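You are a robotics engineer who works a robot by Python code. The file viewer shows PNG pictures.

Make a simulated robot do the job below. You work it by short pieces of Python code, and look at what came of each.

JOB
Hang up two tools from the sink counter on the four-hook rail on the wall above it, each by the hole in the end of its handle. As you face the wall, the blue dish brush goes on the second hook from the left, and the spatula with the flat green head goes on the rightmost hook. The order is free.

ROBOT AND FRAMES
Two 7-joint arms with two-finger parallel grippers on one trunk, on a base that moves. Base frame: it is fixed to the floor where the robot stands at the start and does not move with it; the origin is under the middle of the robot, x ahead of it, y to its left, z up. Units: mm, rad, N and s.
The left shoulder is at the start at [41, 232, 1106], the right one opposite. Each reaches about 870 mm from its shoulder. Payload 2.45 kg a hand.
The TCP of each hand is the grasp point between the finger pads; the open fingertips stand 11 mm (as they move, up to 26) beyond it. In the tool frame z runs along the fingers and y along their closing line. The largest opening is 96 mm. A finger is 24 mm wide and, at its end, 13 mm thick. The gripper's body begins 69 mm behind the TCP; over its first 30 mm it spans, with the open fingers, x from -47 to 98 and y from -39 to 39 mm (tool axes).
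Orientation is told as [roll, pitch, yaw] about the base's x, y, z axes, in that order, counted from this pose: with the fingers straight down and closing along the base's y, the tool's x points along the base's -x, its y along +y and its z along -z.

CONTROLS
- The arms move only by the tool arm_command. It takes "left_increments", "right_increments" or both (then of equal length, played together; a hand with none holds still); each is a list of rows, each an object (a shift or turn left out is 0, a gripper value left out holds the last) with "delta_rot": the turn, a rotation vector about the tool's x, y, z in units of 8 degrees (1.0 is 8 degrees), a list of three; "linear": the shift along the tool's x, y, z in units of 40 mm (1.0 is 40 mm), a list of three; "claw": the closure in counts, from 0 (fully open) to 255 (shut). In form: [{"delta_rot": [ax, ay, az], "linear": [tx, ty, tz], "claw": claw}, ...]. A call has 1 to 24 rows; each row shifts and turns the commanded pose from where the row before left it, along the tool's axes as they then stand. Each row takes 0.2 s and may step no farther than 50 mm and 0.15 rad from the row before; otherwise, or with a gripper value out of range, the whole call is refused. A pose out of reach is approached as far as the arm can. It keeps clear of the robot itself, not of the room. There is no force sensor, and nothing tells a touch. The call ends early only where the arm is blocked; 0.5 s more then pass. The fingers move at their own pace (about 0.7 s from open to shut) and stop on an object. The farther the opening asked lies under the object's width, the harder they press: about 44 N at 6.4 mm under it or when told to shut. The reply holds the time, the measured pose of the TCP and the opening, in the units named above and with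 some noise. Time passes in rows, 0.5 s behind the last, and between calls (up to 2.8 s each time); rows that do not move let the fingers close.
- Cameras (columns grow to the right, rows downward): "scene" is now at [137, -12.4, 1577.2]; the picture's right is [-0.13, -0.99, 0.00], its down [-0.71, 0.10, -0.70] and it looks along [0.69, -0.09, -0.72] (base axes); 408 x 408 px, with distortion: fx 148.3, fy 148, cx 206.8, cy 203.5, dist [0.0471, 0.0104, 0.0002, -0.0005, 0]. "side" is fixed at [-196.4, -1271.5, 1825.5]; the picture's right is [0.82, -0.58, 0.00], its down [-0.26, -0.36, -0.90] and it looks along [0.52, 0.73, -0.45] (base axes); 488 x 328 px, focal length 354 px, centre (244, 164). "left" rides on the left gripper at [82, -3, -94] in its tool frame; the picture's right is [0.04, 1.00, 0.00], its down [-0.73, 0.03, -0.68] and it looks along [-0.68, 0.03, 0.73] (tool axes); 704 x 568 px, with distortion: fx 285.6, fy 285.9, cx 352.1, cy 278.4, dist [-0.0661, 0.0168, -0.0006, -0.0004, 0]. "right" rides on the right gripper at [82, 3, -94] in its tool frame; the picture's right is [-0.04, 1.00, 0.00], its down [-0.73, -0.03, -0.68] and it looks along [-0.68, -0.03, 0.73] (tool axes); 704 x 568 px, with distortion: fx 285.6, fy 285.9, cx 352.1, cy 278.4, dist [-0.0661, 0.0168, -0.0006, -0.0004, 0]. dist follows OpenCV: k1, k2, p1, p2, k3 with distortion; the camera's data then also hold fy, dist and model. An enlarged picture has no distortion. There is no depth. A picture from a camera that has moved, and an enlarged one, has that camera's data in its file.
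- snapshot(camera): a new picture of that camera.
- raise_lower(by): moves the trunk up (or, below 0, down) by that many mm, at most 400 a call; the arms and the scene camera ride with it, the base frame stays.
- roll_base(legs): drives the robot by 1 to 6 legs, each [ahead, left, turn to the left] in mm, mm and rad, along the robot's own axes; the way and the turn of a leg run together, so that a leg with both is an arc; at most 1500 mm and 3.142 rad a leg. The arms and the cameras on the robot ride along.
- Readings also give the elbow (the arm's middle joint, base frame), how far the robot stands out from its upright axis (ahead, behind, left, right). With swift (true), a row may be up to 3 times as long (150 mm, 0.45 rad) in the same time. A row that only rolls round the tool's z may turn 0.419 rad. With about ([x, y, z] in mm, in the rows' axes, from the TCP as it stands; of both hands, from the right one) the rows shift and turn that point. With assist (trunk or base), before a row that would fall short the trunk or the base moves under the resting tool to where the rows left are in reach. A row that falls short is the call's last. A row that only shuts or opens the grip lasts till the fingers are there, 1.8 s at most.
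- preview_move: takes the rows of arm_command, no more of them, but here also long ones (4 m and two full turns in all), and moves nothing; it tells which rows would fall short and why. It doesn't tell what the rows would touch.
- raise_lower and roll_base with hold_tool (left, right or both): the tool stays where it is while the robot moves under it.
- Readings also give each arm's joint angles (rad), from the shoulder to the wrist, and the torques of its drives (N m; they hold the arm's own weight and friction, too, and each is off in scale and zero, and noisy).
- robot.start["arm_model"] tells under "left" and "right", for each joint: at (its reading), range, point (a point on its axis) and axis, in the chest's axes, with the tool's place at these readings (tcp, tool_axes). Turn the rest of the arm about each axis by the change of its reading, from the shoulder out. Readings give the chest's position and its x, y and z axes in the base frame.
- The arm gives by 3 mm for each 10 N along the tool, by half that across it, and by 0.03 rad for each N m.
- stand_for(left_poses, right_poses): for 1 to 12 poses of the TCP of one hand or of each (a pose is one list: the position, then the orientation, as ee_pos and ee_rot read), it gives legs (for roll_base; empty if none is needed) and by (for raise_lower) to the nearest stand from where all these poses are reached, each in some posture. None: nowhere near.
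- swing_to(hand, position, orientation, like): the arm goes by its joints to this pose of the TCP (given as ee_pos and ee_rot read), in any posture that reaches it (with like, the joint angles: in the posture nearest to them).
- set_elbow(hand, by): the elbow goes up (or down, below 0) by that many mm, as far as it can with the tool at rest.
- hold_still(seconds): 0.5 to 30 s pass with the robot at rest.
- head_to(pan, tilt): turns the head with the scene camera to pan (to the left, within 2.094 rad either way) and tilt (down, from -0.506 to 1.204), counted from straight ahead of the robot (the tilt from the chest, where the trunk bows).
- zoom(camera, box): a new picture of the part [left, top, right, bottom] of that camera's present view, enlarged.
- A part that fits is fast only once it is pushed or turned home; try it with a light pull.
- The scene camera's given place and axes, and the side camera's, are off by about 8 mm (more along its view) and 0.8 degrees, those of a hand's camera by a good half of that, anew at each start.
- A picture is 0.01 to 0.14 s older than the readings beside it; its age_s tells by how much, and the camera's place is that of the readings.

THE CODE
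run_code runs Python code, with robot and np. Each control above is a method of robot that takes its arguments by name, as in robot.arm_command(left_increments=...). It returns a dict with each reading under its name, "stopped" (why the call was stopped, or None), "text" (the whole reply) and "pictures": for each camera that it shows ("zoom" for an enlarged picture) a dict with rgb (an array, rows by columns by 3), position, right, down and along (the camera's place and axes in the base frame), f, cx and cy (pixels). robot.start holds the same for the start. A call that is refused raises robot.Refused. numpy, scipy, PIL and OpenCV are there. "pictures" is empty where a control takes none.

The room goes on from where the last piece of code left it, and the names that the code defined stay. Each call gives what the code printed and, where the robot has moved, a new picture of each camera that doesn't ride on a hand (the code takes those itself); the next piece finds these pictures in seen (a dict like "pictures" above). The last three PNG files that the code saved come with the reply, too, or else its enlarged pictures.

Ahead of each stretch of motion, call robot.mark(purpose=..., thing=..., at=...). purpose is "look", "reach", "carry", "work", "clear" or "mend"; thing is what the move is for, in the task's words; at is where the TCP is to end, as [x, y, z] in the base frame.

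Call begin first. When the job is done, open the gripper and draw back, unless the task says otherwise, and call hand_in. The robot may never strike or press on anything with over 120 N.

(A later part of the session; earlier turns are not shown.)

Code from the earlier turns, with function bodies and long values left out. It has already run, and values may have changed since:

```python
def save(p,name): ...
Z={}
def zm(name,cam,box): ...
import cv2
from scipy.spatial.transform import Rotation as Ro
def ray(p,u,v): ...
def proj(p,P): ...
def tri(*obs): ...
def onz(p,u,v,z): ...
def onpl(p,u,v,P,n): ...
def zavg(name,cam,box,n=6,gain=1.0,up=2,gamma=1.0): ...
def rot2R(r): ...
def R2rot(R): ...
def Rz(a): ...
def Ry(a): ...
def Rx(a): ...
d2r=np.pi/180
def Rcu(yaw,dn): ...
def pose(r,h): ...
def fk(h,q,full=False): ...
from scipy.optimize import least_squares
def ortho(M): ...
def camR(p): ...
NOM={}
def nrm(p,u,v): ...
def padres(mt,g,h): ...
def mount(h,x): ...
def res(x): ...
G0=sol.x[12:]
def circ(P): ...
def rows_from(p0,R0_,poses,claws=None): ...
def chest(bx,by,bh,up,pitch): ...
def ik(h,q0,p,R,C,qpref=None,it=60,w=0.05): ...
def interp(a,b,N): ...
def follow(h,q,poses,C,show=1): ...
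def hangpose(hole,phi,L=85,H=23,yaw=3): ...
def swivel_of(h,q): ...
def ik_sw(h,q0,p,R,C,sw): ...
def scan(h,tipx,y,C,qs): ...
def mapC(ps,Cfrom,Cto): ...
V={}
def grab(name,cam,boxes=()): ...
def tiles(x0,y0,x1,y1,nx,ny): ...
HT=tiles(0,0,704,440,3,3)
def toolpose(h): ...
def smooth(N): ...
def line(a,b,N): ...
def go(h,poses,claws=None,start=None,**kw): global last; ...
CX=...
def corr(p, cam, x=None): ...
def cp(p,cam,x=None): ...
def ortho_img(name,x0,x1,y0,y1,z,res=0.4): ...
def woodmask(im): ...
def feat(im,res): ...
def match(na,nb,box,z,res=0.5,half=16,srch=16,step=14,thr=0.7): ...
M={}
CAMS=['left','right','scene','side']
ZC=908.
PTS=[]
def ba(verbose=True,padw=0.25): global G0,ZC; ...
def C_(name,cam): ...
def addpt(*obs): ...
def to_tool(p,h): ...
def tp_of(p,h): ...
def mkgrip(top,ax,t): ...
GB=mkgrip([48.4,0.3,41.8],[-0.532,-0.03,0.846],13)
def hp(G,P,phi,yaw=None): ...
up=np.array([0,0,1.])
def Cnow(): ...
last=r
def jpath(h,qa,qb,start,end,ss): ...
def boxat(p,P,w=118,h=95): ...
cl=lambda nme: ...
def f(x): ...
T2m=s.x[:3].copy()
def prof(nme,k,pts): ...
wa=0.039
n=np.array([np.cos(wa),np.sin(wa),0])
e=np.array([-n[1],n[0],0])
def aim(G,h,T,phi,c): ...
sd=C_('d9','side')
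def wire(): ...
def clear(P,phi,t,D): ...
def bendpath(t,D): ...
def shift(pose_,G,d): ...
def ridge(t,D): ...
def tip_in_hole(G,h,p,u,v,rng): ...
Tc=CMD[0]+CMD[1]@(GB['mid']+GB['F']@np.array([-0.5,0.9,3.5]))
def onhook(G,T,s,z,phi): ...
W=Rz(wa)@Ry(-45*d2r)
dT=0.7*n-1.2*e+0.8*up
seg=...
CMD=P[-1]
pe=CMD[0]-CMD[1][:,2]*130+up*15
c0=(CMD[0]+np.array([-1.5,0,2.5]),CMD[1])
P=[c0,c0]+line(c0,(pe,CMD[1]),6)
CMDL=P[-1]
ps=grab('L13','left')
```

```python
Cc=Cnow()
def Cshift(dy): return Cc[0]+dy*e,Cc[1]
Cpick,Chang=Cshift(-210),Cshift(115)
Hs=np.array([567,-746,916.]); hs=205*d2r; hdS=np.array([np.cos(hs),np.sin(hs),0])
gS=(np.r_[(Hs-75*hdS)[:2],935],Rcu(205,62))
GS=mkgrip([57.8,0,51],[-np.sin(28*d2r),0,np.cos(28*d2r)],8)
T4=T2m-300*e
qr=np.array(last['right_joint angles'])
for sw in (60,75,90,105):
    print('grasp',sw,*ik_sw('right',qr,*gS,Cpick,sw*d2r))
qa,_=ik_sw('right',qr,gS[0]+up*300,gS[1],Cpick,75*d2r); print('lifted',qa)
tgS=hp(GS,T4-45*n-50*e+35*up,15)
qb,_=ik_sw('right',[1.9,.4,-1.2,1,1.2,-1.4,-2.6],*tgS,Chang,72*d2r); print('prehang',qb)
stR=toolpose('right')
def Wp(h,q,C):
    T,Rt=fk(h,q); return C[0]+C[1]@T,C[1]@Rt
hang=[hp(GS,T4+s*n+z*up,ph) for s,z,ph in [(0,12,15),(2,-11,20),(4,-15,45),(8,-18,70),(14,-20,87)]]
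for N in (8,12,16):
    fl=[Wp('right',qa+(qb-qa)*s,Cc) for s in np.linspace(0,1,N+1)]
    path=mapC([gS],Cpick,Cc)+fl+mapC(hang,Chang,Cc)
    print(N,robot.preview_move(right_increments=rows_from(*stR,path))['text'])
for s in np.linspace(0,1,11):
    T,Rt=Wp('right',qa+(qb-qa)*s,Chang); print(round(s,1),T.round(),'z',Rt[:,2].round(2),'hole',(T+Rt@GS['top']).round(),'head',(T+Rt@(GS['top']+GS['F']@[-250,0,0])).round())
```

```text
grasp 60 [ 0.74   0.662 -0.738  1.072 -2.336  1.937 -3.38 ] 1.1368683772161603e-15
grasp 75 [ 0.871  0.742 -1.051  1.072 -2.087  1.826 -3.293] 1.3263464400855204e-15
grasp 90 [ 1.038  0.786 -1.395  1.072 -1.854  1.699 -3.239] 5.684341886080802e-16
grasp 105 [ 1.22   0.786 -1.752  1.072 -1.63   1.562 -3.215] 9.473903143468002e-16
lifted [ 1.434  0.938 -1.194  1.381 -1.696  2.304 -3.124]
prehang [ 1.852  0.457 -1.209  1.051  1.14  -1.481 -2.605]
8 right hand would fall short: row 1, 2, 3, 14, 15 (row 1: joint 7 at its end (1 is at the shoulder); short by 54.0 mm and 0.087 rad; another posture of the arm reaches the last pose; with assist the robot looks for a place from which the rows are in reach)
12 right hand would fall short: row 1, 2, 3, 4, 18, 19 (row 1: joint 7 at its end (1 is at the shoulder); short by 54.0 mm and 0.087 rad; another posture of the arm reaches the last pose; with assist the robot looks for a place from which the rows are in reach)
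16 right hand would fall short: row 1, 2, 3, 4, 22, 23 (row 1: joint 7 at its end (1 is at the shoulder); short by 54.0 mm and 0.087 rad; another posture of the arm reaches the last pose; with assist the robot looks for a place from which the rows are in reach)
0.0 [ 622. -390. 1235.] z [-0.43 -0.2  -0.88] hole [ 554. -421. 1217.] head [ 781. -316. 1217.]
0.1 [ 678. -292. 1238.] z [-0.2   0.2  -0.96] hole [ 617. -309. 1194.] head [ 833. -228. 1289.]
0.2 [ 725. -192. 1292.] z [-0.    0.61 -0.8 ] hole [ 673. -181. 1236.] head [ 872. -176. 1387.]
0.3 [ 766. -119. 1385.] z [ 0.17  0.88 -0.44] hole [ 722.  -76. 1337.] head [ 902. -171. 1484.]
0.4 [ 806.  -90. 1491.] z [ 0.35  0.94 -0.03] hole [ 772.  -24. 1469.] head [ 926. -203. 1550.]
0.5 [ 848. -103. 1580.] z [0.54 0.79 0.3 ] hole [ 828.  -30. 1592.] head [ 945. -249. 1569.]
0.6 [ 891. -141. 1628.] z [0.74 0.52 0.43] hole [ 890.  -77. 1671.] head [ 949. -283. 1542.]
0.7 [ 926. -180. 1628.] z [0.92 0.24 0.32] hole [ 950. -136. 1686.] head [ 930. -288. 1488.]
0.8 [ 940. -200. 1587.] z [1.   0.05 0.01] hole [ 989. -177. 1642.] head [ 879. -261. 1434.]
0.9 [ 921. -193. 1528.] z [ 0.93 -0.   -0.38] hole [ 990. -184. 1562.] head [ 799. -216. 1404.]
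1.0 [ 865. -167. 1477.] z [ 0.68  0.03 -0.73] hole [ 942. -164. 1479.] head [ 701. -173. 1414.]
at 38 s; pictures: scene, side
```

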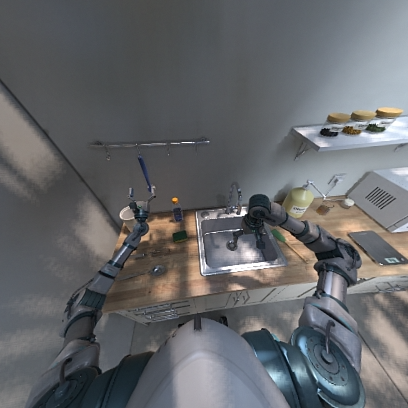

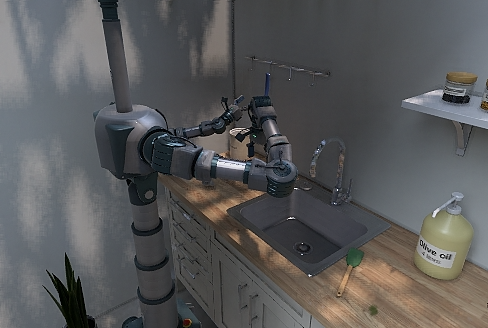

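```python
c8,c9=cp(V['L8']['pics'][0],'left'),cp(V['L9']['pics'][0],'left'); d0=cp(V['D0']['pics'][0],'side'); s0=cp(V['S0']['pics'][0],'scene')
print('spout',tri((c8,596,338),(c9,633,341),(d0,313,176)))
print('arc top',tri((d0,332,140),(s0,248,134)))
print('jug pump',tri((d0,457,195),(s0,329,132)),'spout',tri((d0,434,215),(s0,349,146)),'jug foot',onz(d0,437,279,ZC),onz(s0,304,180,ZC))
print('spat hole',tri((c8,656,419),(C_('d_sp2','side'),438.5,520),(C_('s_sp2','scene'),585,539)),'neck',tri((C_('d_sp2','side'),619,87),(C_('s_sp2','scene'),287,347)))
Cpick,Chang=Cshift(-600),Cshift(-290)
ql=np.array(last['left_joint angles']); stL=CMDL
for sw in (60,75,90): print('grasp',sw,*ik_sw('left',[1,.7,-1.3,1,1.5,-1.5,1.7],*gS,Cpick,sw*d2r))
ride=(np.array([590.,10,1130]),Rcu(205,65))
qride,_=ik_sw('left',[1,.7,-1.3,1,1.5,-1.5,1.7],*ride,Cc,65*d2r); print('ride',qride)
for s in np.linspace(0,1,11):
    T,Rt,pts,_=fk('left',ql+(qride-ql)*s,True); T=Cc[0]+Cc[1]@T; Rt=Cc[1]@Rt
    print(round(s,1),T.round(),'z',Rt[:,2].round(2),'cam',(T+Rt@[98,0,-94]).round(),'elbow',(Cc[0]+Cc[1]@pts[3]).round())
zavg('s_right','scene',[230,150,408,330],n=2,gain=1.5)
```

```text
spout (array([ 807.657, -354.791, 1112.5  ]), [1.9, 4.1, 4.9])
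arc top (array([ 924.454, -342.052, 1248.687]), [1.2, 1.2])
jug pump (array([ 972.123, -853.111, 1208.118]), [1.7, 1.7]) spout (array([ 820.347, -862.009, 1192.096]), [2.8, 2.8]) jug foot [ 909.483 -893.985  905.841] [ 911.337 -821.205  905.841]
spat hole (array([ 569.511, -745.576,  914.57 ]), [2.8, 1.3, 3.0]) neck (array([ 704.054, -680.308,  916.738]), [0.3, 0.3])
grasp 60 [ 0.989  0.006 -1.253  0.88   1.391 -1.593  1.197] 3.789561257387201e-16
grasp 75 [ 1.093  0.027 -1.494  0.88   1.626 -1.478  1.204] 9.473903143468002e-16
grasp 90 [ 1.2    0.022 -1.736  0.88   1.864 -1.364  1.183] 5.684341886080802e-16
ride [ 1.166  0.453 -1.119  1.571  1.647 -1.874  1.51 ]
0.0 [ 851.  187. 1314.] z [ 0.87 -0.    0.49] cam [ 721.  187. 1353.] elbow [ 388.  324. 1165.]
0.1 [ 862.  200. 1305.] z [0.91 0.14 0.39] cam [ 737.  235. 1343.] elbow [ 397.  320. 1172.]
0.2 [ 872.  206. 1281.] z [0.94 0.24 0.22] cam [ 751.  265. 1304.] elbow [ 406.  315. 1179.]
0.3 [ 876.  201. 1245.] z [ 0.96  0.29 -0.  ] cam [ 758.  268. 1249.] elbow [ 415.  311. 1186.]
0.4 [ 870.  184. 1204.] z [ 0.93  0.27 -0.25] cam [ 749.  243. 1194.] elbow [ 423.  307. 1194.]
0.5 [ 851.  155. 1163.] z [ 0.84  0.2  -0.51] cam [ 723.  198. 1153.] elbow [ 431.  303. 1203.]
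0.6 [ 818.  120. 1128.] z [ 0.68  0.1  -0.73] cam [ 685.  144. 1136.] elbow [ 439.  299. 1212.]
0.7 [ 772.   82. 1105.] z [ 0.46 -0.02 -0.89] cam [ 642.   91. 1143.] elbow [ 446.  295. 1221.]
0.8 [ 714.   48. 1097.] z [ 0.19 -0.12 -0.97] cam [ 601.   46. 1171.] elbow [ 453.  291. 1230.]
0.9 [ 652.   23. 1106.] z [-0.1  -0.17 -0.98] cam [ 568.   12. 1212.] elbow [ 460.  287. 1240.]
1.0 [ 590.   10. 1130.] z [-0.38 -0.18 -0.91] cam [ 546.  -11. 1257.] elbow [ 466.  282. 1250.]
s_right (816, 816, 3) 690.0 -69.9 248.1
at 38 s; pictures: s_right.png
```

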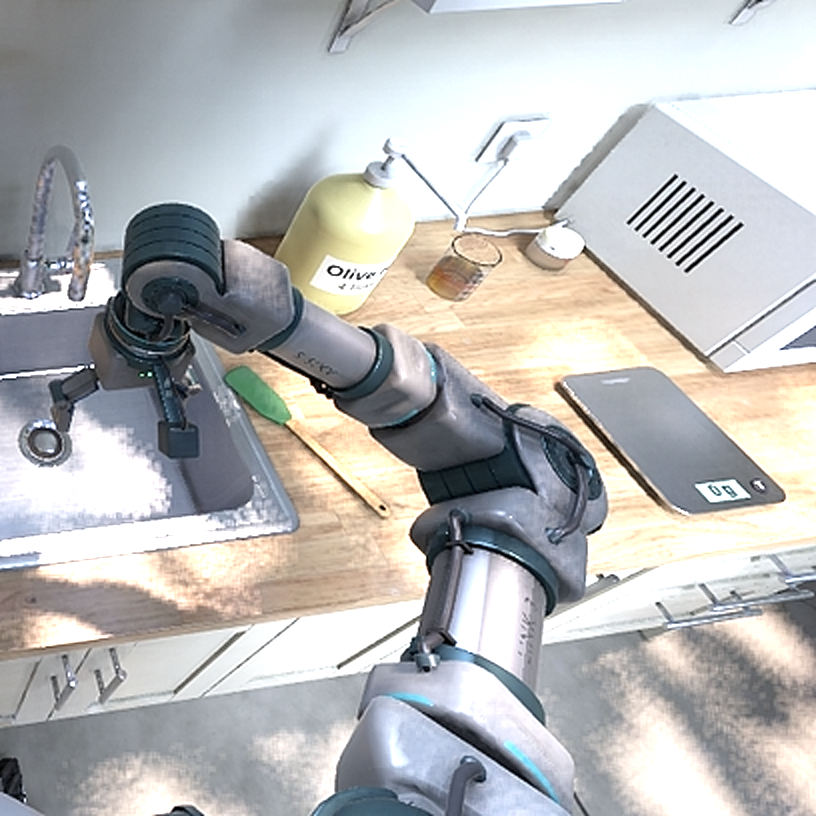

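```python
print('microwave corner',onz(C_('s_right','scene'),722,372,ZC),'scale',onz(C_('s_right','scene'),560,382,ZC+15))
def resample(P0,Ps,maxr=0.145,maxd=45):
    al=[P0]+Ps; c=np.r_[0,np.cumsum([max(np.linalg.norm(Ro.from_matrix(a[1].T@b[1]).as_rotvec())/maxr,np.linalg.norm(a[0]-b[0])/maxd) for a,b in zip(al,al[1:])])]
    N=int(np.ceil(c[-1])); out=[]
    for s in np.linspace(0,c[-1],N+1)[1:]:
        i=min(np.searchsorted(c,s-1e-9)-1,len(al)-2); f=(s-c[i])/(c[i+1]-c[i]); a,b=al[i],al[i+1]
        out.append((a[0]+(b[0]-a[0])*f,a[1]@Ro.from_rotvec(Ro.from_matrix(a[1].T@b[1]).as_rotvec()*f).as_matrix()))
    return out
ss=np.linspace(0,1,81)[1:]
Pj=jpath('left',ql,qride,CMDL,ride,ss)
# pull the orientation path toward the short way, and the TCP toward the straight line
rv=Ro.from_matrix(CMDL[1].T@ride[1]).as_rotvec(); print('geodesic',np.linalg.norm(rv),rv)
mid=Pj[39][1]; print([np.linalg.norm(Ro.from_matrix(a.T@b).as_rotvec()) for a,b in ((CMDL[1],mid),(mid,ride[1]))])
Pj=[(0.4*p+0.6*(CMDL[0]+(ride[0]-CMDL[0])*s),R) for (p,R),s in zip(Pj,ss)]
Pr=resample(CMDL,Pj,0.148); print(len(Pr))
q=follow('left',ql,Pr,Cc,3)
down=mapC([(gS[0]-gS[1][:,2]*55,gS[1]),gS],Cpick,Cc)
print(robot.preview_move(left_increments=rows_from(*CMDL,Pr[1::2]+[ride]+down))['text'])
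```

```text
microwave corner [  733.634 -1407.234   905.841] scale [  729.818 -1121.146   920.841]
geodesic 2.8529551970254436 [-2.681 -0.449  0.867]
[np.float64(2.4365810660832263), np.float64(1.7589267102157748)]
30
[ 847.  182. 1298.] [ 0.7   0.49 -0.65  1.56 -1.11 -0.65 -1.02] 0.0 0.0 [ 385.  299. 1142.]
[ 837.  176. 1282.] [ 0.64  0.41 -0.57  1.65 -0.88 -0.75 -0.93] 0.0 0.0 [ 379.  276. 1123.]
[ 825.  167. 1263.] [ 0.6   0.32 -0.49  1.73 -0.67 -0.89 -0.83] 0.0 0.0 [ 375.  248. 1106.]
[ 811.  154. 1239.] [ 0.56  0.22 -0.41  1.8  -0.49 -1.07 -0.71] 0.0 0.0 [ 373.  215. 1094.]
[ 792.  136. 1214.] [ 0.56  0.11 -0.33  1.85 -0.34 -1.29 -0.55] 0.0 0.0 [ 375.  181. 1089.]
[ 767.  113. 1187.] [ 0.58  0.02 -0.27  1.87 -0.21 -1.55 -0.33] 0.0 0.0 [ 382.  153. 1092.]
[ 733.   86. 1163.] [ 0.61 -0.04 -0.22  1.85 -0.08 -1.84 -0.06] 0.0 0.0 [ 393.  134. 1101.]
[ 692.   58. 1144.] [ 0.69  0.05 -0.31  1.8   0.27 -2.01  0.42] 17.0 0.082 [ 412.  163. 1119.]
[ 643.   31. 1132.] [ 1.01  0.44 -0.86  1.7   1.19 -1.9   1.22] 0.0 0.0 [ 448.  280. 1210.]
[ 590.   10. 1130.] [ 1.25  0.48 -1.24  1.57  1.72 -1.79  1.5 ] 0.0 0.0 [ 470.  291. 1273.]
every row is in reach
at 38 s; pictures: scene, side
```

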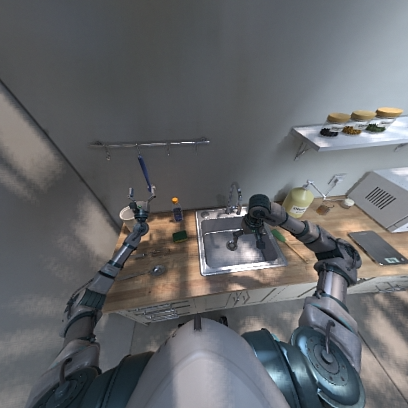

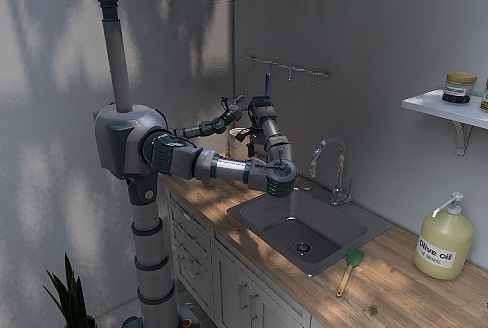

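```python
pe=np.array([615.,5,1115]); sN=smooth(24)
P=[(CMDL[0]+(pe-CMDL[0])*(0.5*s+0.5*s*s),Pr[i][1]) for i,s in enumerate(sN)]
print(P[-1][1], robot.preview_move(left_increments=rows_from(*CMDL,P))['text'])
pv=robot.preview_move(left_increments=rows_from(*CMDL,P))['text']
if pv.startswith('every'):
    robot.mark(purpose='reach',thing='spatula with the flat green head',at=[float(a) for a in pe])
    r=go('left',P,claws=[int(120*s) for s in sN],start=CMDL); CMDL=P[-1]; print(last['text'])
```

```text
[[-0.944 -0.02   0.329]
 [-0.045  0.996 -0.071]
 [-0.326 -0.082 -0.942]] every row is in reach
stopped None t 43.2 pos [ 627.357   17.892 1126.146] read [625.8, 16.1, 1126.9] err [12.357 12.892 11.146] [ 0.114 -0.168 -0.104] gap 52.5 q [0.353, -0.309, -0.255, 2.117, -0.34, -2.016, -0.066] chest [165.5, -92.2, 1363.6]
t: 43.2
left_ee_pos: [625.8, 16.1, 1126.9]
left_ee_rot: [0.047, -0.496, -0.111]
left_finger_gap: 52.5
left_joint angles: [0.353, -0.309, -0.255, 2.117, -0.34, -2.016, -0.066]
left_joint torques: [13.51, -5.03, -3.18, 4.61, 0.1, 0.72, -0.1]
left_elbow: [313.7, 39.2, 1068.2]
left hand out of reach, approached as far as the arm can: row 23 (row 23: the arm would meet the robot's body; short by 8.0 mm and 0.087 rad)
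right_ee_pos: [555.0, -309.1, 1247.1]
right_ee_rot: [-0.001, 0.004, 0.038]
right_finger_gap: 96.1
right_joint angles: [1.309, 0.908, -0.948, 2.128, -1.489, 2.007, -1.955]
right_joint torques: [14.48, 2.78, 7.9, -1.31, 0.16, 0.2, -0.01]
right_elbow: [425.0, -566.1, 1321.3]
left joints allow a turn about the tool's z of: [2.967, 0.0]
trunk travel left (down, up): [-531.0, 35.0]
robot x, y, heading: [161.4, -82.4, 0.037]
stands out: [496.0, 308.0, 300.0, 567.0]
chest position: [165.5, -92.2, 1363.6]
chest axes: [[0.9993, 0.0385, -0.0039], [-0.0385, 0.9993, 0.002], [0.004, -0.0019, 1.0]]
head pan, tilt: [-0.133, 0.796]
at 43 s; pictures: scene, side
```

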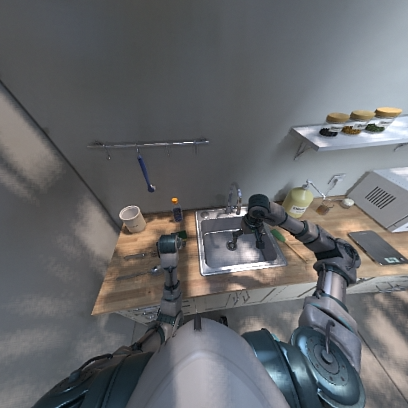

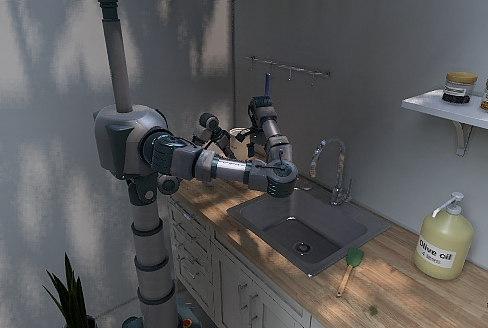

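```python
Cc=Cnow(); ql=np.array(last['left_joint angles']); Cpick=Cshift(-600)
preS=(gS[0]-gS[1][:,2]*85,gS[1])
qpre,_=ik_sw('left',[1,.1,-1.4,1,1.6,-1.5,1.2],*preS,Cpick,75*d2r); print(preS[0],qpre)
for s in np.linspace(0,1,11):
    T,Rt,pts,_=fk('left',ql+(qpre-ql)*s,True); T=Cpick[0]+Cpick[1]@T; Rt=Cpick[1]@Rt
    print(round(s,1),T.round(),'z',Rt[:,2].round(2),'wrist',(Cpick[0]+Cpick[1]@pts[5]).round(),'elbow',(Cpick[0]+Cpick[1]@pts[3]).round())
pn,Rn=toolpose('left')
robot.mark(purpose='reach',thing='spatula with the flat green head',at=[float(a) for a in pn-600*e])
r=robot.roll_base(legs=[[0,-600,0]]); last=r; print(r['text'])
ps=grab('L14','left',HT); save(ps[0],'L14.png')
```

```text
[ 671.139 -697.439 1010.051] [ 1.207  0.061 -1.427  0.889  1.672 -1.608  1.201]
0.0 [ 646. -585. 1130.] z [ 0.48 -0.01 -0.88] wrist [ 547. -583. 1311.] elbow [ 339. -564. 1070.]
0.1 [ 665. -654. 1136.] z [ 0.48 -0.14 -0.87] wrist [ 566. -625. 1315.] elbow [ 364. -554. 1080.]
0.2 [ 668. -714. 1132.] z [ 0.42 -0.24 -0.88] wrist [ 581. -665. 1313.] elbow [ 387. -545. 1092.]
0.3 [ 660. -760. 1119.] z [ 0.32 -0.29 -0.9 ] wrist [ 594. -700. 1305.] elbow [ 409. -534. 1106.]
0.4 [ 648. -789. 1097.] z [ 0.19 -0.3  -0.93] wrist [ 608. -728. 1290.] elbow [ 430. -524. 1122.]
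0.5 [ 635. -802. 1071.] z [ 0.06 -0.27 -0.96] wrist [ 623. -746. 1270.] elbow [ 449. -513. 1139.]
0.6 [ 627. -799. 1046.] z [-0.07 -0.22 -0.97] wrist [ 642. -753. 1247.] elbow [ 467. -502. 1158.]
0.7 [ 625. -784. 1026.] z [-0.2  -0.18 -0.96] wrist [ 666. -747. 1225.] elbow [ 483. -491. 1178.]
0.8 [ 632. -760. 1012.] z [-0.3  -0.15 -0.94] wrist [ 694. -729. 1206.] elbow [ 497. -479. 1200.]
0.9 [ 647. -730. 1006.] z [-0.38 -0.15 -0.91] wrist [ 726. -698. 1194.] elbow [ 509. -467. 1223.]
1.0 [ 671. -697. 1010.] z [-0.43 -0.2  -0.88] wrist [ 759. -656. 1192.] elbow [ 519. -455. 1246.]
t: 46.5
left_ee_pos: [647.9, -601.4, 1125.9]
left_ee_rot: [0.05, -0.498, -0.121]
left_finger_gap: 52.5
left_joint angles: [0.351, -0.302, -0.241, 2.126, -0.33, -2.016, -0.073]
left_joint torques: [13.36, -4.24, -2.47, 5.49, 0.02, 0.66, -0.06]
left_elbow: [336.1, -570.9, 1068.6]
right_ee_pos: [574.8, -928.0, 1248.4]
right_ee_rot: [0.003, 0.004, 0.032]
right_finger_gap: 96.1
right_joint angles: [1.316, 0.89, -0.953, 2.128, -1.489, 2.014, -1.937]
right_joint torques: [14.86, 2.09, 7.81, -1.41, 0.21, 0.12, 0.15]
right_elbow: [448.2, -1177.1, 1323.4]
trunk travel left (down, up): [-531.0, 35.0]
robot x, y, heading: [180.6, -704.0, 0.033]
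stands out: [496.0, 311.0, 290.0, 572.0]
chest position: [186.4, -712.1, 1363.2]
chest axes: [[0.9995, 0.0314, -0.004], [-0.0314, 0.9995, 0.0089], [0.0043, -0.0087, 1.0]]
head pan, tilt: [-0.133, 0.796]
at 47 s; pictures: scene, side, L14.png
```

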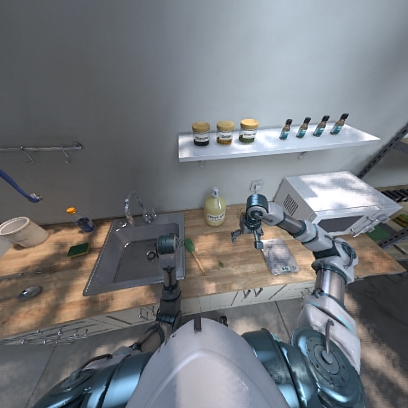

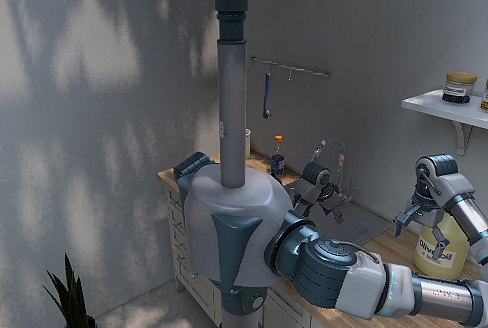

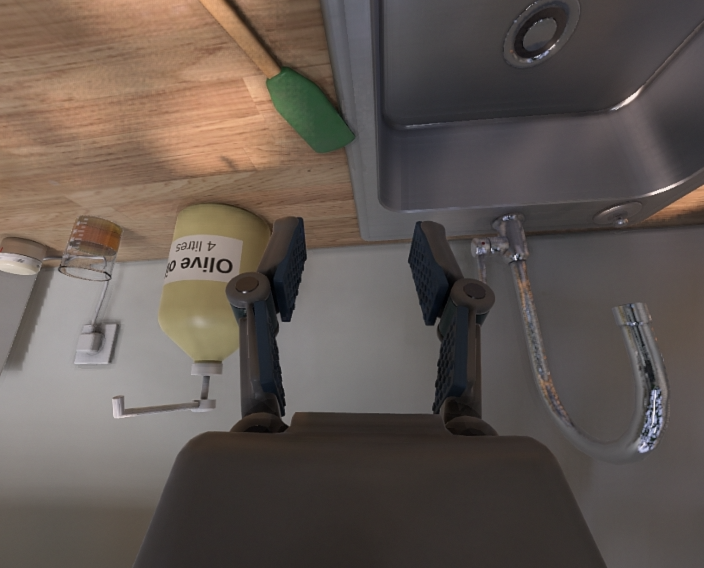

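```python
Cc=Cnow()
qpre,_=ik_sw('left',qpre,*preS,Cc,75*d2r); print(qpre)
robot.mark(purpose='reach',thing='spatula with the flat green head',at=[float(a) for a in preS[0]])
r=robot.swing_to(hand='left',position=[float(a) for a in preS[0]],orientation=[float(a) for a in R2rot(preS[1])],like=[float(a) for a in qpre]); last=r; print(r['text'])
print(toolpose('left')[0])
ps=grab('L15','left',HT); save(ps[0],'L15.png')
```

```text
[ 1.201  0.117 -1.413  0.932  1.671 -1.613  1.192]
t: 49.5
left_ee_pos: [671.8, -698.1, 1010.5]
left_ee_rot: [0.002, 0.487, 0.44]
left_finger_gap: 52.5
left_joint angles: [1.197, 0.106, -1.401, 0.948, 1.653, -1.62, 1.222]
left_joint torques: [21.69, -1.39, 6.12, 2.98, 0.53, -0.31, -0.02]
left_elbow: [517.5, -449.4, 1243.3]
right_ee_pos: [574.9, -923.5, 1248.0]
right_ee_rot: [0.001, 0.005, 0.032]
right_finger_gap: 96.1
right_joint angles: [1.309, 0.911, -0.946, 2.133, -1.487, 2.007, -1.953]
right_joint torques: [14.58, 3.0, 8.45, -1.68, 0.23, 0.24, 0.0]
right_elbow: [444.8, -1180.0, 1322.8]
trunk travel left (down, up): [-531.0, 35.0]
robot x, y, heading: [182.0, -701.5, 0.028]
stands out: [644.0, 310.0, 312.0, 568.0]
chest position: [185.9, -703.3, 1363.1]
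chest axes: [[0.9995, 0.0314, -0.0048], [-0.0314, 0.9995, 0.0018], [0.0048, -0.0016, 1.0]]
head pan, tilt: [-0.133, 0.796]
[ 672.166 -697.377 1009.422]
at 49 s; pictures: scene, side, L15.png
```

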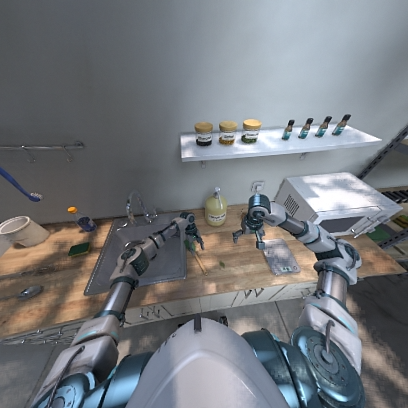

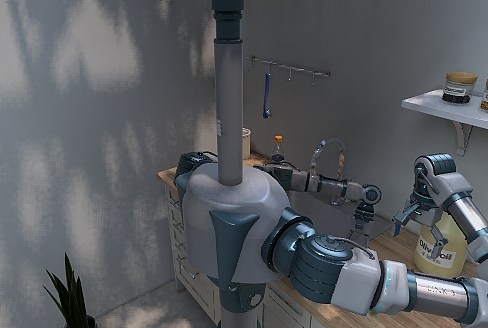

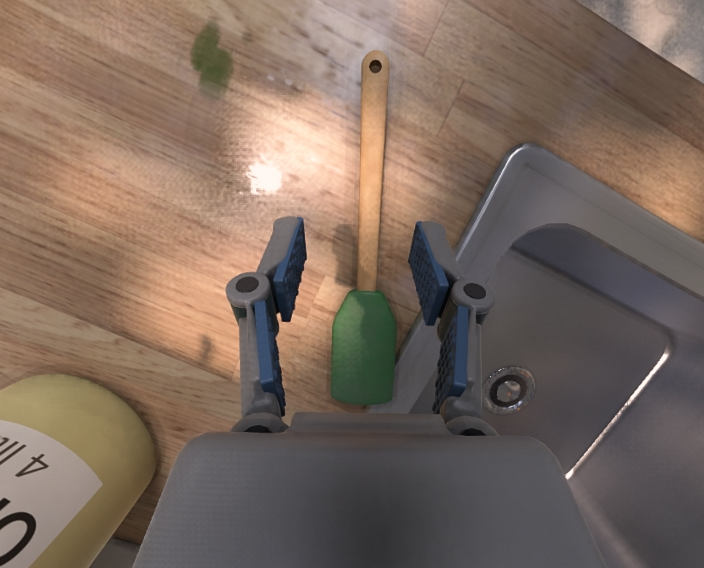

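```python
grab('S2','scene',tiles(150,195,290,290,3,2)); grab('D2','side',tiles(330,225,450,305,2,2))
bx=(470,950,-1000,-600)
M['L15','D0']=match('L15','D0',bx,ZC,thr=0.65,half=18,step=14,srch=12,res=0.7)
M['L15','S0']=match('L15','S0',bx,ZC,thr=0.65,half=20,step=14,srch=12,res=0.8)
M['L15','S2']=match('L15','S2',bx,ZC,thr=0.65,half=20,step=14,srch=12,res=0.8)
M['L15','L14']=match('L15','L14',bx,ZC,thr=0.65,half=14,step=12,srch=12,res=0.6)
M['S2','D0']=match('S2','D0',(470,1000,-1100,-600),ZC,thr=0.7,half=25,step=20,srch=14,res=1)
zavg('l15_hole','left',[316,25,434,120],n=2,up=1,gain=1.1)
zavg('l15_neck','left',[308,235,426,330],n=2,up=1,gain=1.1)
zavg('s15','scene',[165,222,233,290],n=3,up=2)
```

```text
L15 D0 125 median shift [ 7.588 -5.91   0.   ]
L15 S0 90 median shift [ 7.941 -6.277  0.   ]
L15 S2 131 median shift [ 2.761 -0.586  0.   ]
L15 L14 240 median shift [1.387 0.444 0.   ]
S2 D0 60 median shift [ 5.096 -4.316  0.   ]
l15_hole (570, 704, 3) 1561.2 219.7 1450.9
l15_neck (570, 704, 3) 1694.4 262.5 260.0
s15 (816, 816, 3) 1785.8 501.5 -215.5
at 49 s; pictures: l15_hole.png, l15_neck.png, s15.png
```

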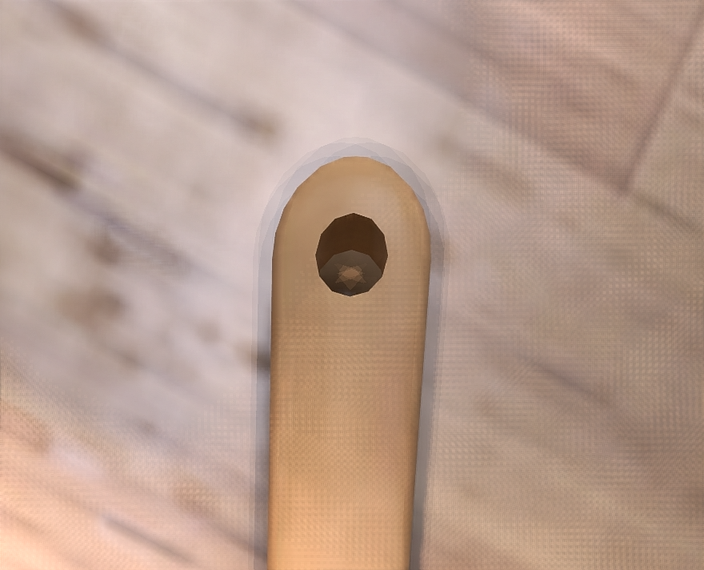

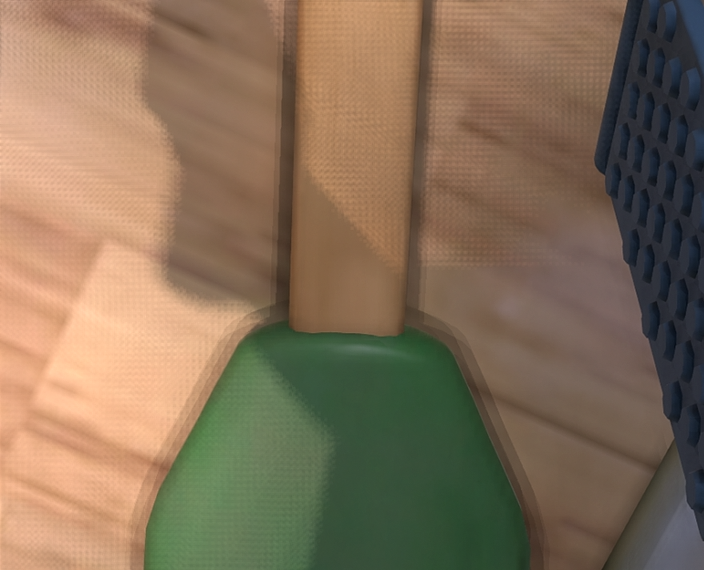

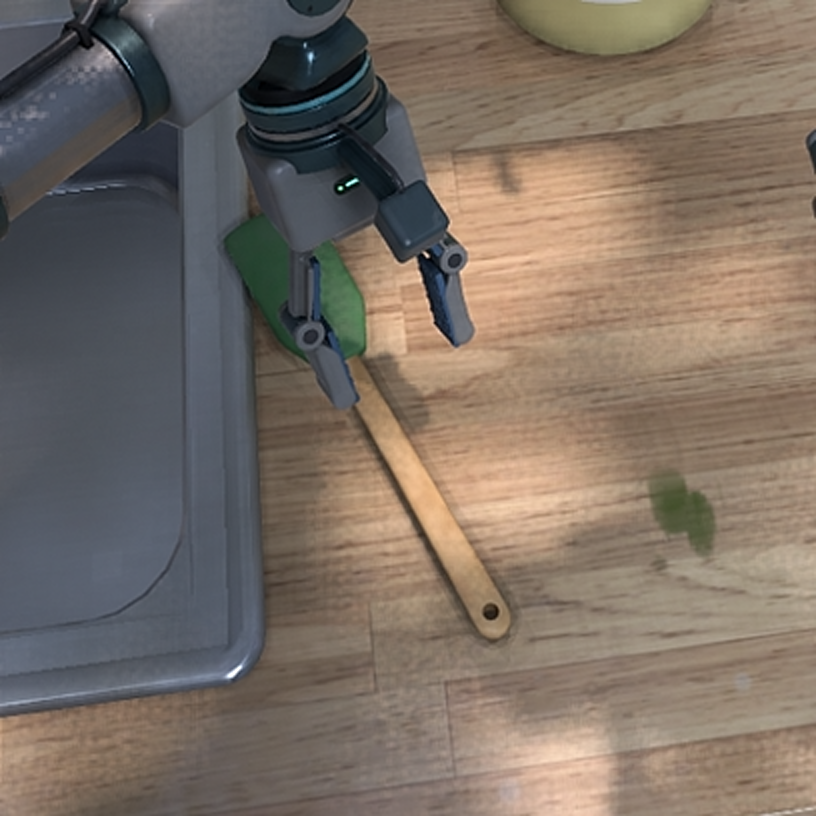

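```python
addpt(('L15',Z['l15_hole'],351.5,255,0.25),('S2',Z['s15'],491,611,0.6),('D0',Z['d_sp2'],438.5,520,0.7),('S0',Z['s_sp2'],585,539,0.7))
addpt(('L15',Z['l15_neck'],347,333,0.4),('D0',Z['d_sp2'],619,86,1),('S0',Z['s_sp2'],286,346,1.2))
STAND={'L14':1,'L15':1,'S2':1,'L16':1,'L17':1,'L18':1}; VSIG={'L14':4}
VX={}; SX=np.zeros(3)
def adj(t,R,name,vx,sx):
    if vx is not None: t=t+vx[:3]; R=cv2.Rodrigues(vx[3:].copy())[0]@R
    if STAND.get(name):
        c=np.array([600,-700,0.]); Rr=cv2.Rodrigues(np.array([0,0,sx[2]]))[0]; t=c+Rr@(t-c)+[sx[0],sx[1],0]; R=Rr@R
    return t,R
def ba2():
    global ZC,G0,SX
    data={k:(np.array([o[0] for o in m]),np.array([o[1] for o in m])) for k,m in M.items() if len(m)}
    used=sorted({a for k in data for a in k}|{o[0] for p in PTS for o in p}); mv=[u for u in used if V[u]['cam']!='side']
    base={u:(camR(V[u]['pics'][0]),np.array(V[u]['pics'][0]['position'],float)) for u in used}
    def f(x,rep=False):
        cx={c:x[6*i:6*i+6] for i,c in enumerate(CAMS)}; z=x[24]; sx=x[32:35]; out=[]; vx={u:x[35+6*i:41+6*i] for i,u in enumerate(mv)}; ps={}
        for u in used:
            cam=V[u]['cam']; Rc,t=base[u]; xx=cx[cam]; dR=cv2.Rodrigues(xx[3:].copy())[0]
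            if cam in NOM: Rt=Rc@NOM[cam][1].T; t,R=t+Rt@xx[:3],Rt@dR@NOM[cam][1]
            else: t,R=t+Rc@xx[:3],Rc@dR
            ps[u]=adj(t,R,u,vx.get(u),sx)
        for (a,b),(ra,rb) in data.items():
            P=[];D=0
            for n_,r in ((a,ra),(b,rb)):
                t,R=ps[n_]; d=r@R.T; s=(z-t[2])/d[:,2]; P.append(t+d*s[:,None]); D=D+(0.0005*s)**2
            er=(P[0]-P[1])[:,:2]; k=max(1,np.sqrt(len(ra)/40)); sg=np.sqrt(0.15**2+D)[:,None]
            if rep: print(a,b,len(ra),'med abs',np.median(np.abs(er),0))
            u=er/sg; out.append((u/k/(1+(np.linalg.norm(u,axis=1)[:,None]/2)**2)**0.45).ravel())
        for obs in PTS:
            A=np.zeros((3,3));b_=np.zeros(3);rr=[]
            for n_,r,sg in obs:
                t,R=ps[n_]; d=R@r; Mm=(np.eye(3)-np.outer(d,d))/sg; A+=Mm@Mm;b_+=Mm@Mm@t; rr.append((Mm,t))
            P=np.linalg.solve(A,b_); es=[Mm@(P-t) for Mm,t in rr]; out+=es
            if rep: print('pt',P,[(o[0],round(float(np.linalg.norm(e_)*o[2]),2)) for o,e_ in zip(obs,es)])
        for c in CAMS:
            out.append(cx[c][:3]/(3.5 if c in NOM else 7)); out.append(cx[c][3:]/(0.006 if c in NOM else 0.011))
        for h in NOM: out.append(0.25*np.array(padres(mount(h,cx[h]),x[25:32],h)))
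        out.append([(x[27]-10.5)/1.0]); out.append(sx/[12,12,0.01])
        for u in mv: out.append(vx[u]/np.array([1,1,.8,.002,.002,.002])/VSIG.get(u,1))
        return np.concatenate([np.ravel(o) for o in out])
    x0=np.r_[np.concatenate([CX[c] for c in CAMS]),ZC,G0,SX if SX.any() else [7,-6,0],np.concatenate([VX.get(u,np.zeros(6)) for u in mv])]
    sc=np.array([1,1,1,.003,.003,.003])
    s=least_squares(f,x0,x_scale=np.r_[np.tile(sc,4),1,np.ones(7),1,1,.003,np.tile(sc,len(mv))],max_nfev=40)
    sd=np.sqrt(np.diag(np.linalg.inv(s.jac.T@s.jac)))
    for i,c in enumerate(CAMS):
        CX[c]=s.x[6*i:6*i+6]; print(c,CX[c][:3],np.round(CX[c][3:]*1000,1),'sd',np.round(sd[6*i:6*i+3],1),np.round(sd[6*i+3:6*i+6]*1000,1))
    ZC=s.x[24]; G0=s.x[25:32]; SX=s.x[32:35]; print('zc',ZC,sd[24],'pad',G0,'stand',SX)
    for i,u in enumerate(mv): VX[u]=s.x[35+6*i:41+6*i]; print(u,VX[u][:3],np.round(VX[u][3:]*1000,1),'sd z',round(sd[37+6*i],2))
    f(s.x,True)
ba2()
```

```text
left [-2.246 -1.465  2.631] [5.6 5.1 6.2] sd [0.4 0.3 1. ] [1.3 1.1 1.8]
right [-5.118  2.252  0.908] [ 8.   1.9 -4. ] sd [0.5 0.4 1. ] [1.9 1.9 2.4]
scene [ 2.688 11.413 -0.659] [-4.  -3.1 -1.9] sd [1.3 1.4 1.7] [1.5 1.8 1.8]
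side [-3.017  0.778 14.21 ] [4.3 0.7 2.1] sd [3.1 1.8 3.7] [0.8 1.8 1.1]
zc 906.7505650211907 1.0691326758212296 pad [ 12.133  11.539  10.116 -32.27   13.183  59.791 -35.883] stand [-0.01   0.17  -0.001]
L0 [-0.994  0.983 -0.294] [0.3 2.2 0.1] sd z 0.42
L1 [ 0.182 -0.183  0.839] [-0.7 -1.9 -1.2] sd z 0.42
L14 [-1.249 -0.781 -1.179] [-0.1  0.5  1. ] sd z 0.8
L15 [ 0.549 -0.172  0.208] [-0.3 -0.   0.9] sd z 0.48
L6 [ 0.615 -0.715 -0.647] [ 2.   0.8 -0.2] sd z 0.42
R0 [-0.177 -0.062  0.162] [-1.   0.   0.3] sd z 0.55
S0 [ 0.173 -0.058 -0.101] [0.5 0.1 0.2] sd z 0.71
S1 [ 0.106 -0.208 -0.538] [-0.2  0.3  0.6] sd z 0.72
S2 [-0.471  0.222  0.541] [-0.3 -0.2 -0.7] sd z 0.76
L0 L1 105 med abs [0.091 0.147]
L1 S1 5 med abs [0.092 0.073]
L0 S1 26 med abs [0.048 0.145]
L0 D1 2 med abs [0.259 0.298]
S1 D1 48 med abs [0.152 0.287]
R0 L1 67 med abs [0.075 0.151]
R0 S1 31 med abs [0.058 0.122]
L0 L6 59 med abs [0.04  0.105]
L1 L6 118 med abs [0.044 0.089]
L6 S1 110 med abs [0.158 0.22 ]
L6 D1 87 med abs [0.201 0.283]
L6 R0 71 med abs [0.045 0.14 ]
L15 D0 125 med abs [0.101 0.332]
L15 S0 90 med abs [0.067 0.124]
L15 S2 131 med abs [0.1   0.262]
L15 L14 240 med abs [0.04  0.123]
S2 D0 60 med abs [0.146 0.367]
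pt [457.173 119.013 920.367] [('L1', 0.1), ('S1', 0.27), ('D1', 0.48)]
pt [ 562.685 -738.633  918.331] [('S0', 0.11), ('D0', 0.11)]
pt [1003.799  338.993 1485.241] [('S0', 0.09), ('D0', 0.09)]
pt [1009.968  189.296 1485.206] [('S0', 0.01), ('D0', 0.01)]
pt [1019.302 -111.461 1484.404] [('S0', 0.06), ('D0', 0.06)]
pt [ 983.569 -112.627 1440.025] [('S0', 0.26), ('D0', 0.26)]
pt [ 976.355  189.905 1439.266] [('S0', 0.15), ('D0', 0.15)]
pt [ 562.592 -738.193  918.536] [('L15', 0.03), ('S2', 0.33), ('D0', 0.51), ('S0', 0.2)]
pt [ 700.604 -672.847  917.189] [('L15', 0.23), ('D0', 0.68), ('S0', 1.3)]
at 49 s; pictures: none, as the robot has not moved
```

```python
def cv_(p,view):
    q=cp(p,V[view]['cam']); t,R=adj(q['position'],camR(q),view,VX.get(view),SX); q.update(position=t,right=R[:,0],down=R[:,1],along=R[:,2]); return q
Hs=np.array([562.6,-738.3,918.4]); c=cv_(Z['l15_hole'],'L15')
print('D',np.linalg.norm(onz(c,316,255,918.3)-onz(c,387.5,255,918.3)),np.linalg.norm(onz(c,352,213,918.4)-onz(c,351,296,918.4)))
Tv=onz(c,352,213,918.4)
for t in (6,7,8,9,10): print(t,proj(c,Tv-[0,0,t]))
for cc,pts in ((c,[(272,431,260),(268,413,560)]),(cv_(Z['l15_neck'],'L15'),[(298,421,10),(290,404,320)])):
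    for a,b,v in pts:
        A,B=onz(cc,a,v,914.5),onz(cc,b,v,914.5); print((A+B)/2,np.linalg.norm(A-B))
A=(onz(c,272,260,914.5)+onz(c,431,260,914.5))/2; cc=cv_(Z['l15_neck'],'L15'); B=(onz(cc,290,320,914.5)+onz(cc,404,320,914.5))/2
hs=np.arctan2(*(A-B)[1::-1]); hdS=np.array([np.cos(hs),np.sin(hs),0]); print(hs/d2r)
gS=(np.r_[(Hs-80*hdS)[:2],936.3],Rcu(hs/d2r,62)); print(gS[0])
CMDL=preS
g1=(gS[0]+up*2.0,gS[1])
robot.mark(purpose='reach',thing='spatula with the flat green head',at=[float(a) for a in gS[0]])
go('left',line(CMDL,g1,6),claws=[125,130,135,140,145,145],start=CMDL); CMDL=g1; print(last['left_joint torques'])
ps=grab('L16','left',HT); save(ps[0],'L16.png')
zavg('l16_hole','left',[312,25,430,120],n=2,up=1,gain=1.1)
zavg('d16','side',[325,240,406,294],n=3,up=2)
```

```text
D 8.286331601804383 8.28360357687533
6 [347.11 239.23]
7 [346.325 243.443]
8 [345.548 247.612]
9 [344.778 251.738]
10 [344.017 255.822]
[ 561.321 -738.373  914.5  ] 18.77448379669266
[ 590.033 -724.54   914.5  ] 17.85651192975339
[ 663.307 -690.325  914.5  ] 15.41193489844318
[ 699.826 -672.947  914.5  ] 14.959561067145666
-154.71533363488052
[ 634.936 -704.131  936.3  ]
stopped None t 51.0 pos [ 635.701 -703.742  937.776] read [634.9, -705.1, 937.8] err [ 0.766  0.388 -0.524] [-0.001  0.002 -0.001] gap 41.6 q [1.068, 0.119, -1.431, 0.997, 1.576, -1.51, 1.23] chest [185.7, -703.4, 1363.1]
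[20.97, -2.06, 5.71, 2.64, 0.55, -0.07, -0.13]
l16_hole (570, 704, 3) 1562.5 242.4 1451.7
d16 (656, 976, 3) 4267.0 -975.5 -912.5
at 51 s; pictures: scene, side, L16.png, l16_hole.png, d16.png
```

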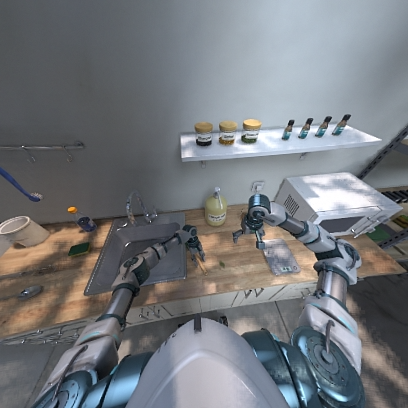

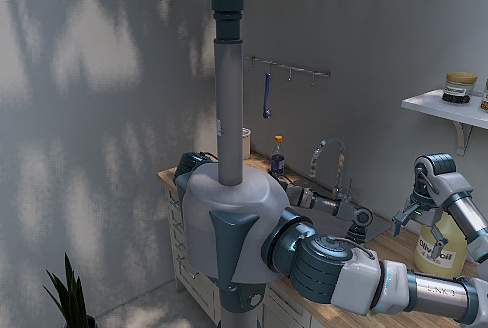

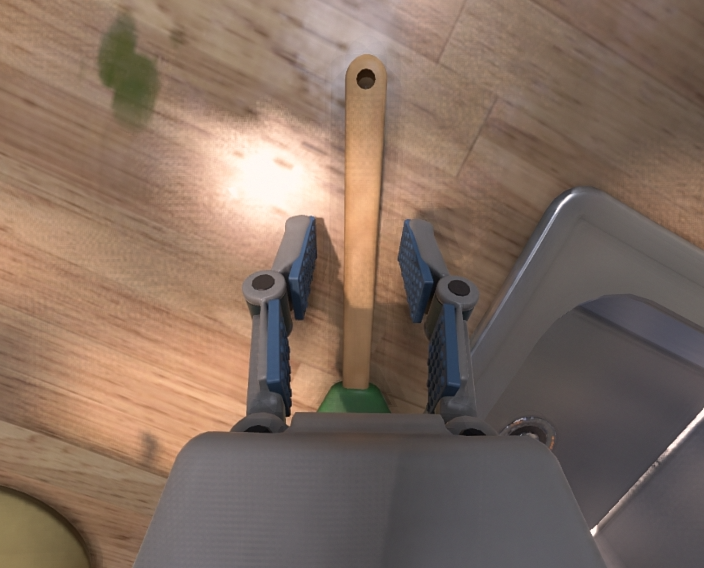

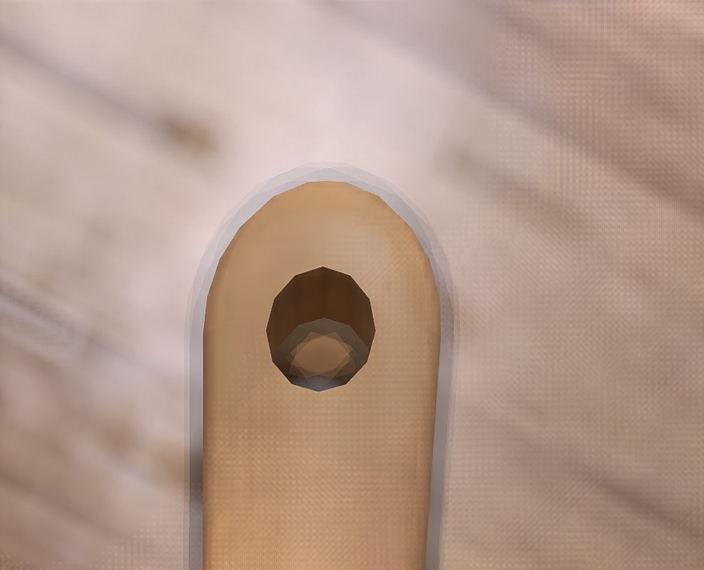

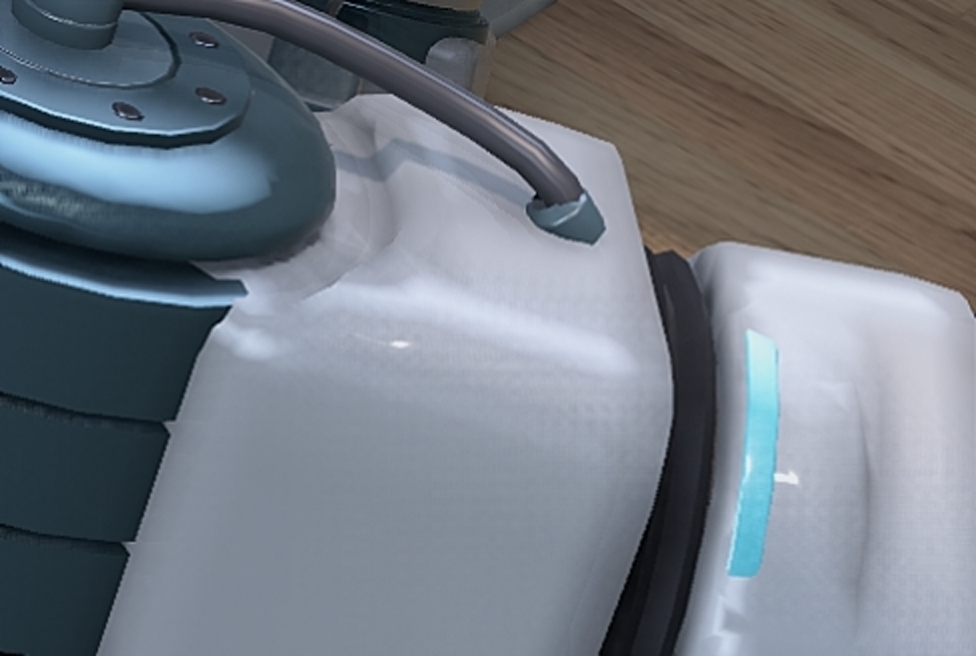

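```python
M['L15','L16']=match('L15','L16',bx,ZC,thr=0.7,half=11,step=10,srch=6,res=0.5)
M['L16','D0']=match('L16','D0',bx,ZC,thr=0.65,half=18,step=14,srch=6,res=0.7)
M['L16','S2']=match('L16','S2',bx,ZC,thr=0.65,half=18,step=14,srch=6,res=0.7)
x=np.r_[nrm(Z['l16_hole'],321,329),1]; PTS[-2].append(('L16',x/np.linalg.norm(x),0.2))
import io,contextlib
b=io.StringIO()
with contextlib.redirect_stdout(b): ba2()
print('\n'.join(l for l in b.getvalue().split('\n') if l.startswith(('left','zc','L15','L16','pt [ 56'))))
zavg('l16_pads','left',[298,200,416,295],n=2,up=1,gain=1.8)
```

```text
L15 L16 281 median shift [-0.03   0.803  0.   ]
L16 D0 80 median shift [ 0.552 -1.204  0.   ]
L16 S2 74 median shift [ 0.832 -0.294  0.   ]
left [-2.236 -1.45   2.574] [5.6 5.1 6.4] sd [0.4 0.3 1. ] [1.2 1.  1.8]
zc 906.7395956495337 1.0458763231083137 pad [ 12.135  11.542  10.086 -32.313  13.215  59.771 -35.95 ] stand [ 0.206 -0.272 -0.001]
L15 [0.447 0.185 0.245] [-0.2  0.7  1. ] sd z 0.42
L16 [ 0.209 -0.394  0.072] [-0.4 -0.7 -0.5] sd z 0.4
L15 D0 125 med abs [0.054 0.255]
L15 S0 90 med abs [0.054 0.12 ]
L15 S2 131 med abs [0.074 0.181]
L15 L14 240 med abs [0.041 0.124]
L15 L16 281 med abs [0.075 0.132]
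L16 D0 80 med abs [0.097 0.216]
L16 S2 74 med abs [0.047 0.2  ]
pt [ 562.575 -738.726  918.347] [('S0', 0.09), ('D0', 0.09)]
pt [ 562.419 -738.264  918.595] [('L15', 0.07), ('S2', 0.21), ('D0', 0.55), ('S0', 0.17), ('L16', 0.06)]
l16_pads (570, 704, 3) 1691.9 322.3 469.3
at 51 s; pictures: l16_pads.png
```

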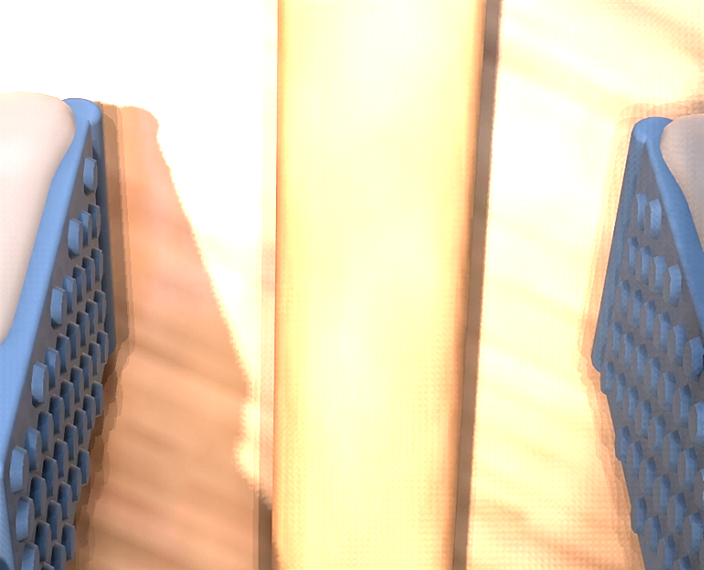

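```python
c=cv_(Z['l16_pads'],'L16'); p16,R16=toolpose('left')
(o,a),(o,b)=ray(c,116,340),ray(c,591,358); y=R16[:,1]
k=np.linalg.lstsq(np.c_[-a,b],41.6*y,rcond=None)[0]; A,B=o+a*k[0],o+b*k[1]; print(A,B,R16.T@(A-p16),R16.T@(B-p16))
hc=(onz(c,276,250,914.5)+onz(c,474,250,914.5))/2; print('handle centre off',(hc-(A+B)/2)@y)
print('model corner z',(p16+R16@[-12,0,24.5])[2])
```

```text
[ 643.94  -723.77   909.867] [ 626.636 -685.943  909.941] [-12.216 -21.623  25.123] [-12.59   19.972  24.827]
handle centre off 1.3168179725337563
model corner z 910.5128925873163
at 51 s; pictures: none, as the robot has not moved
```

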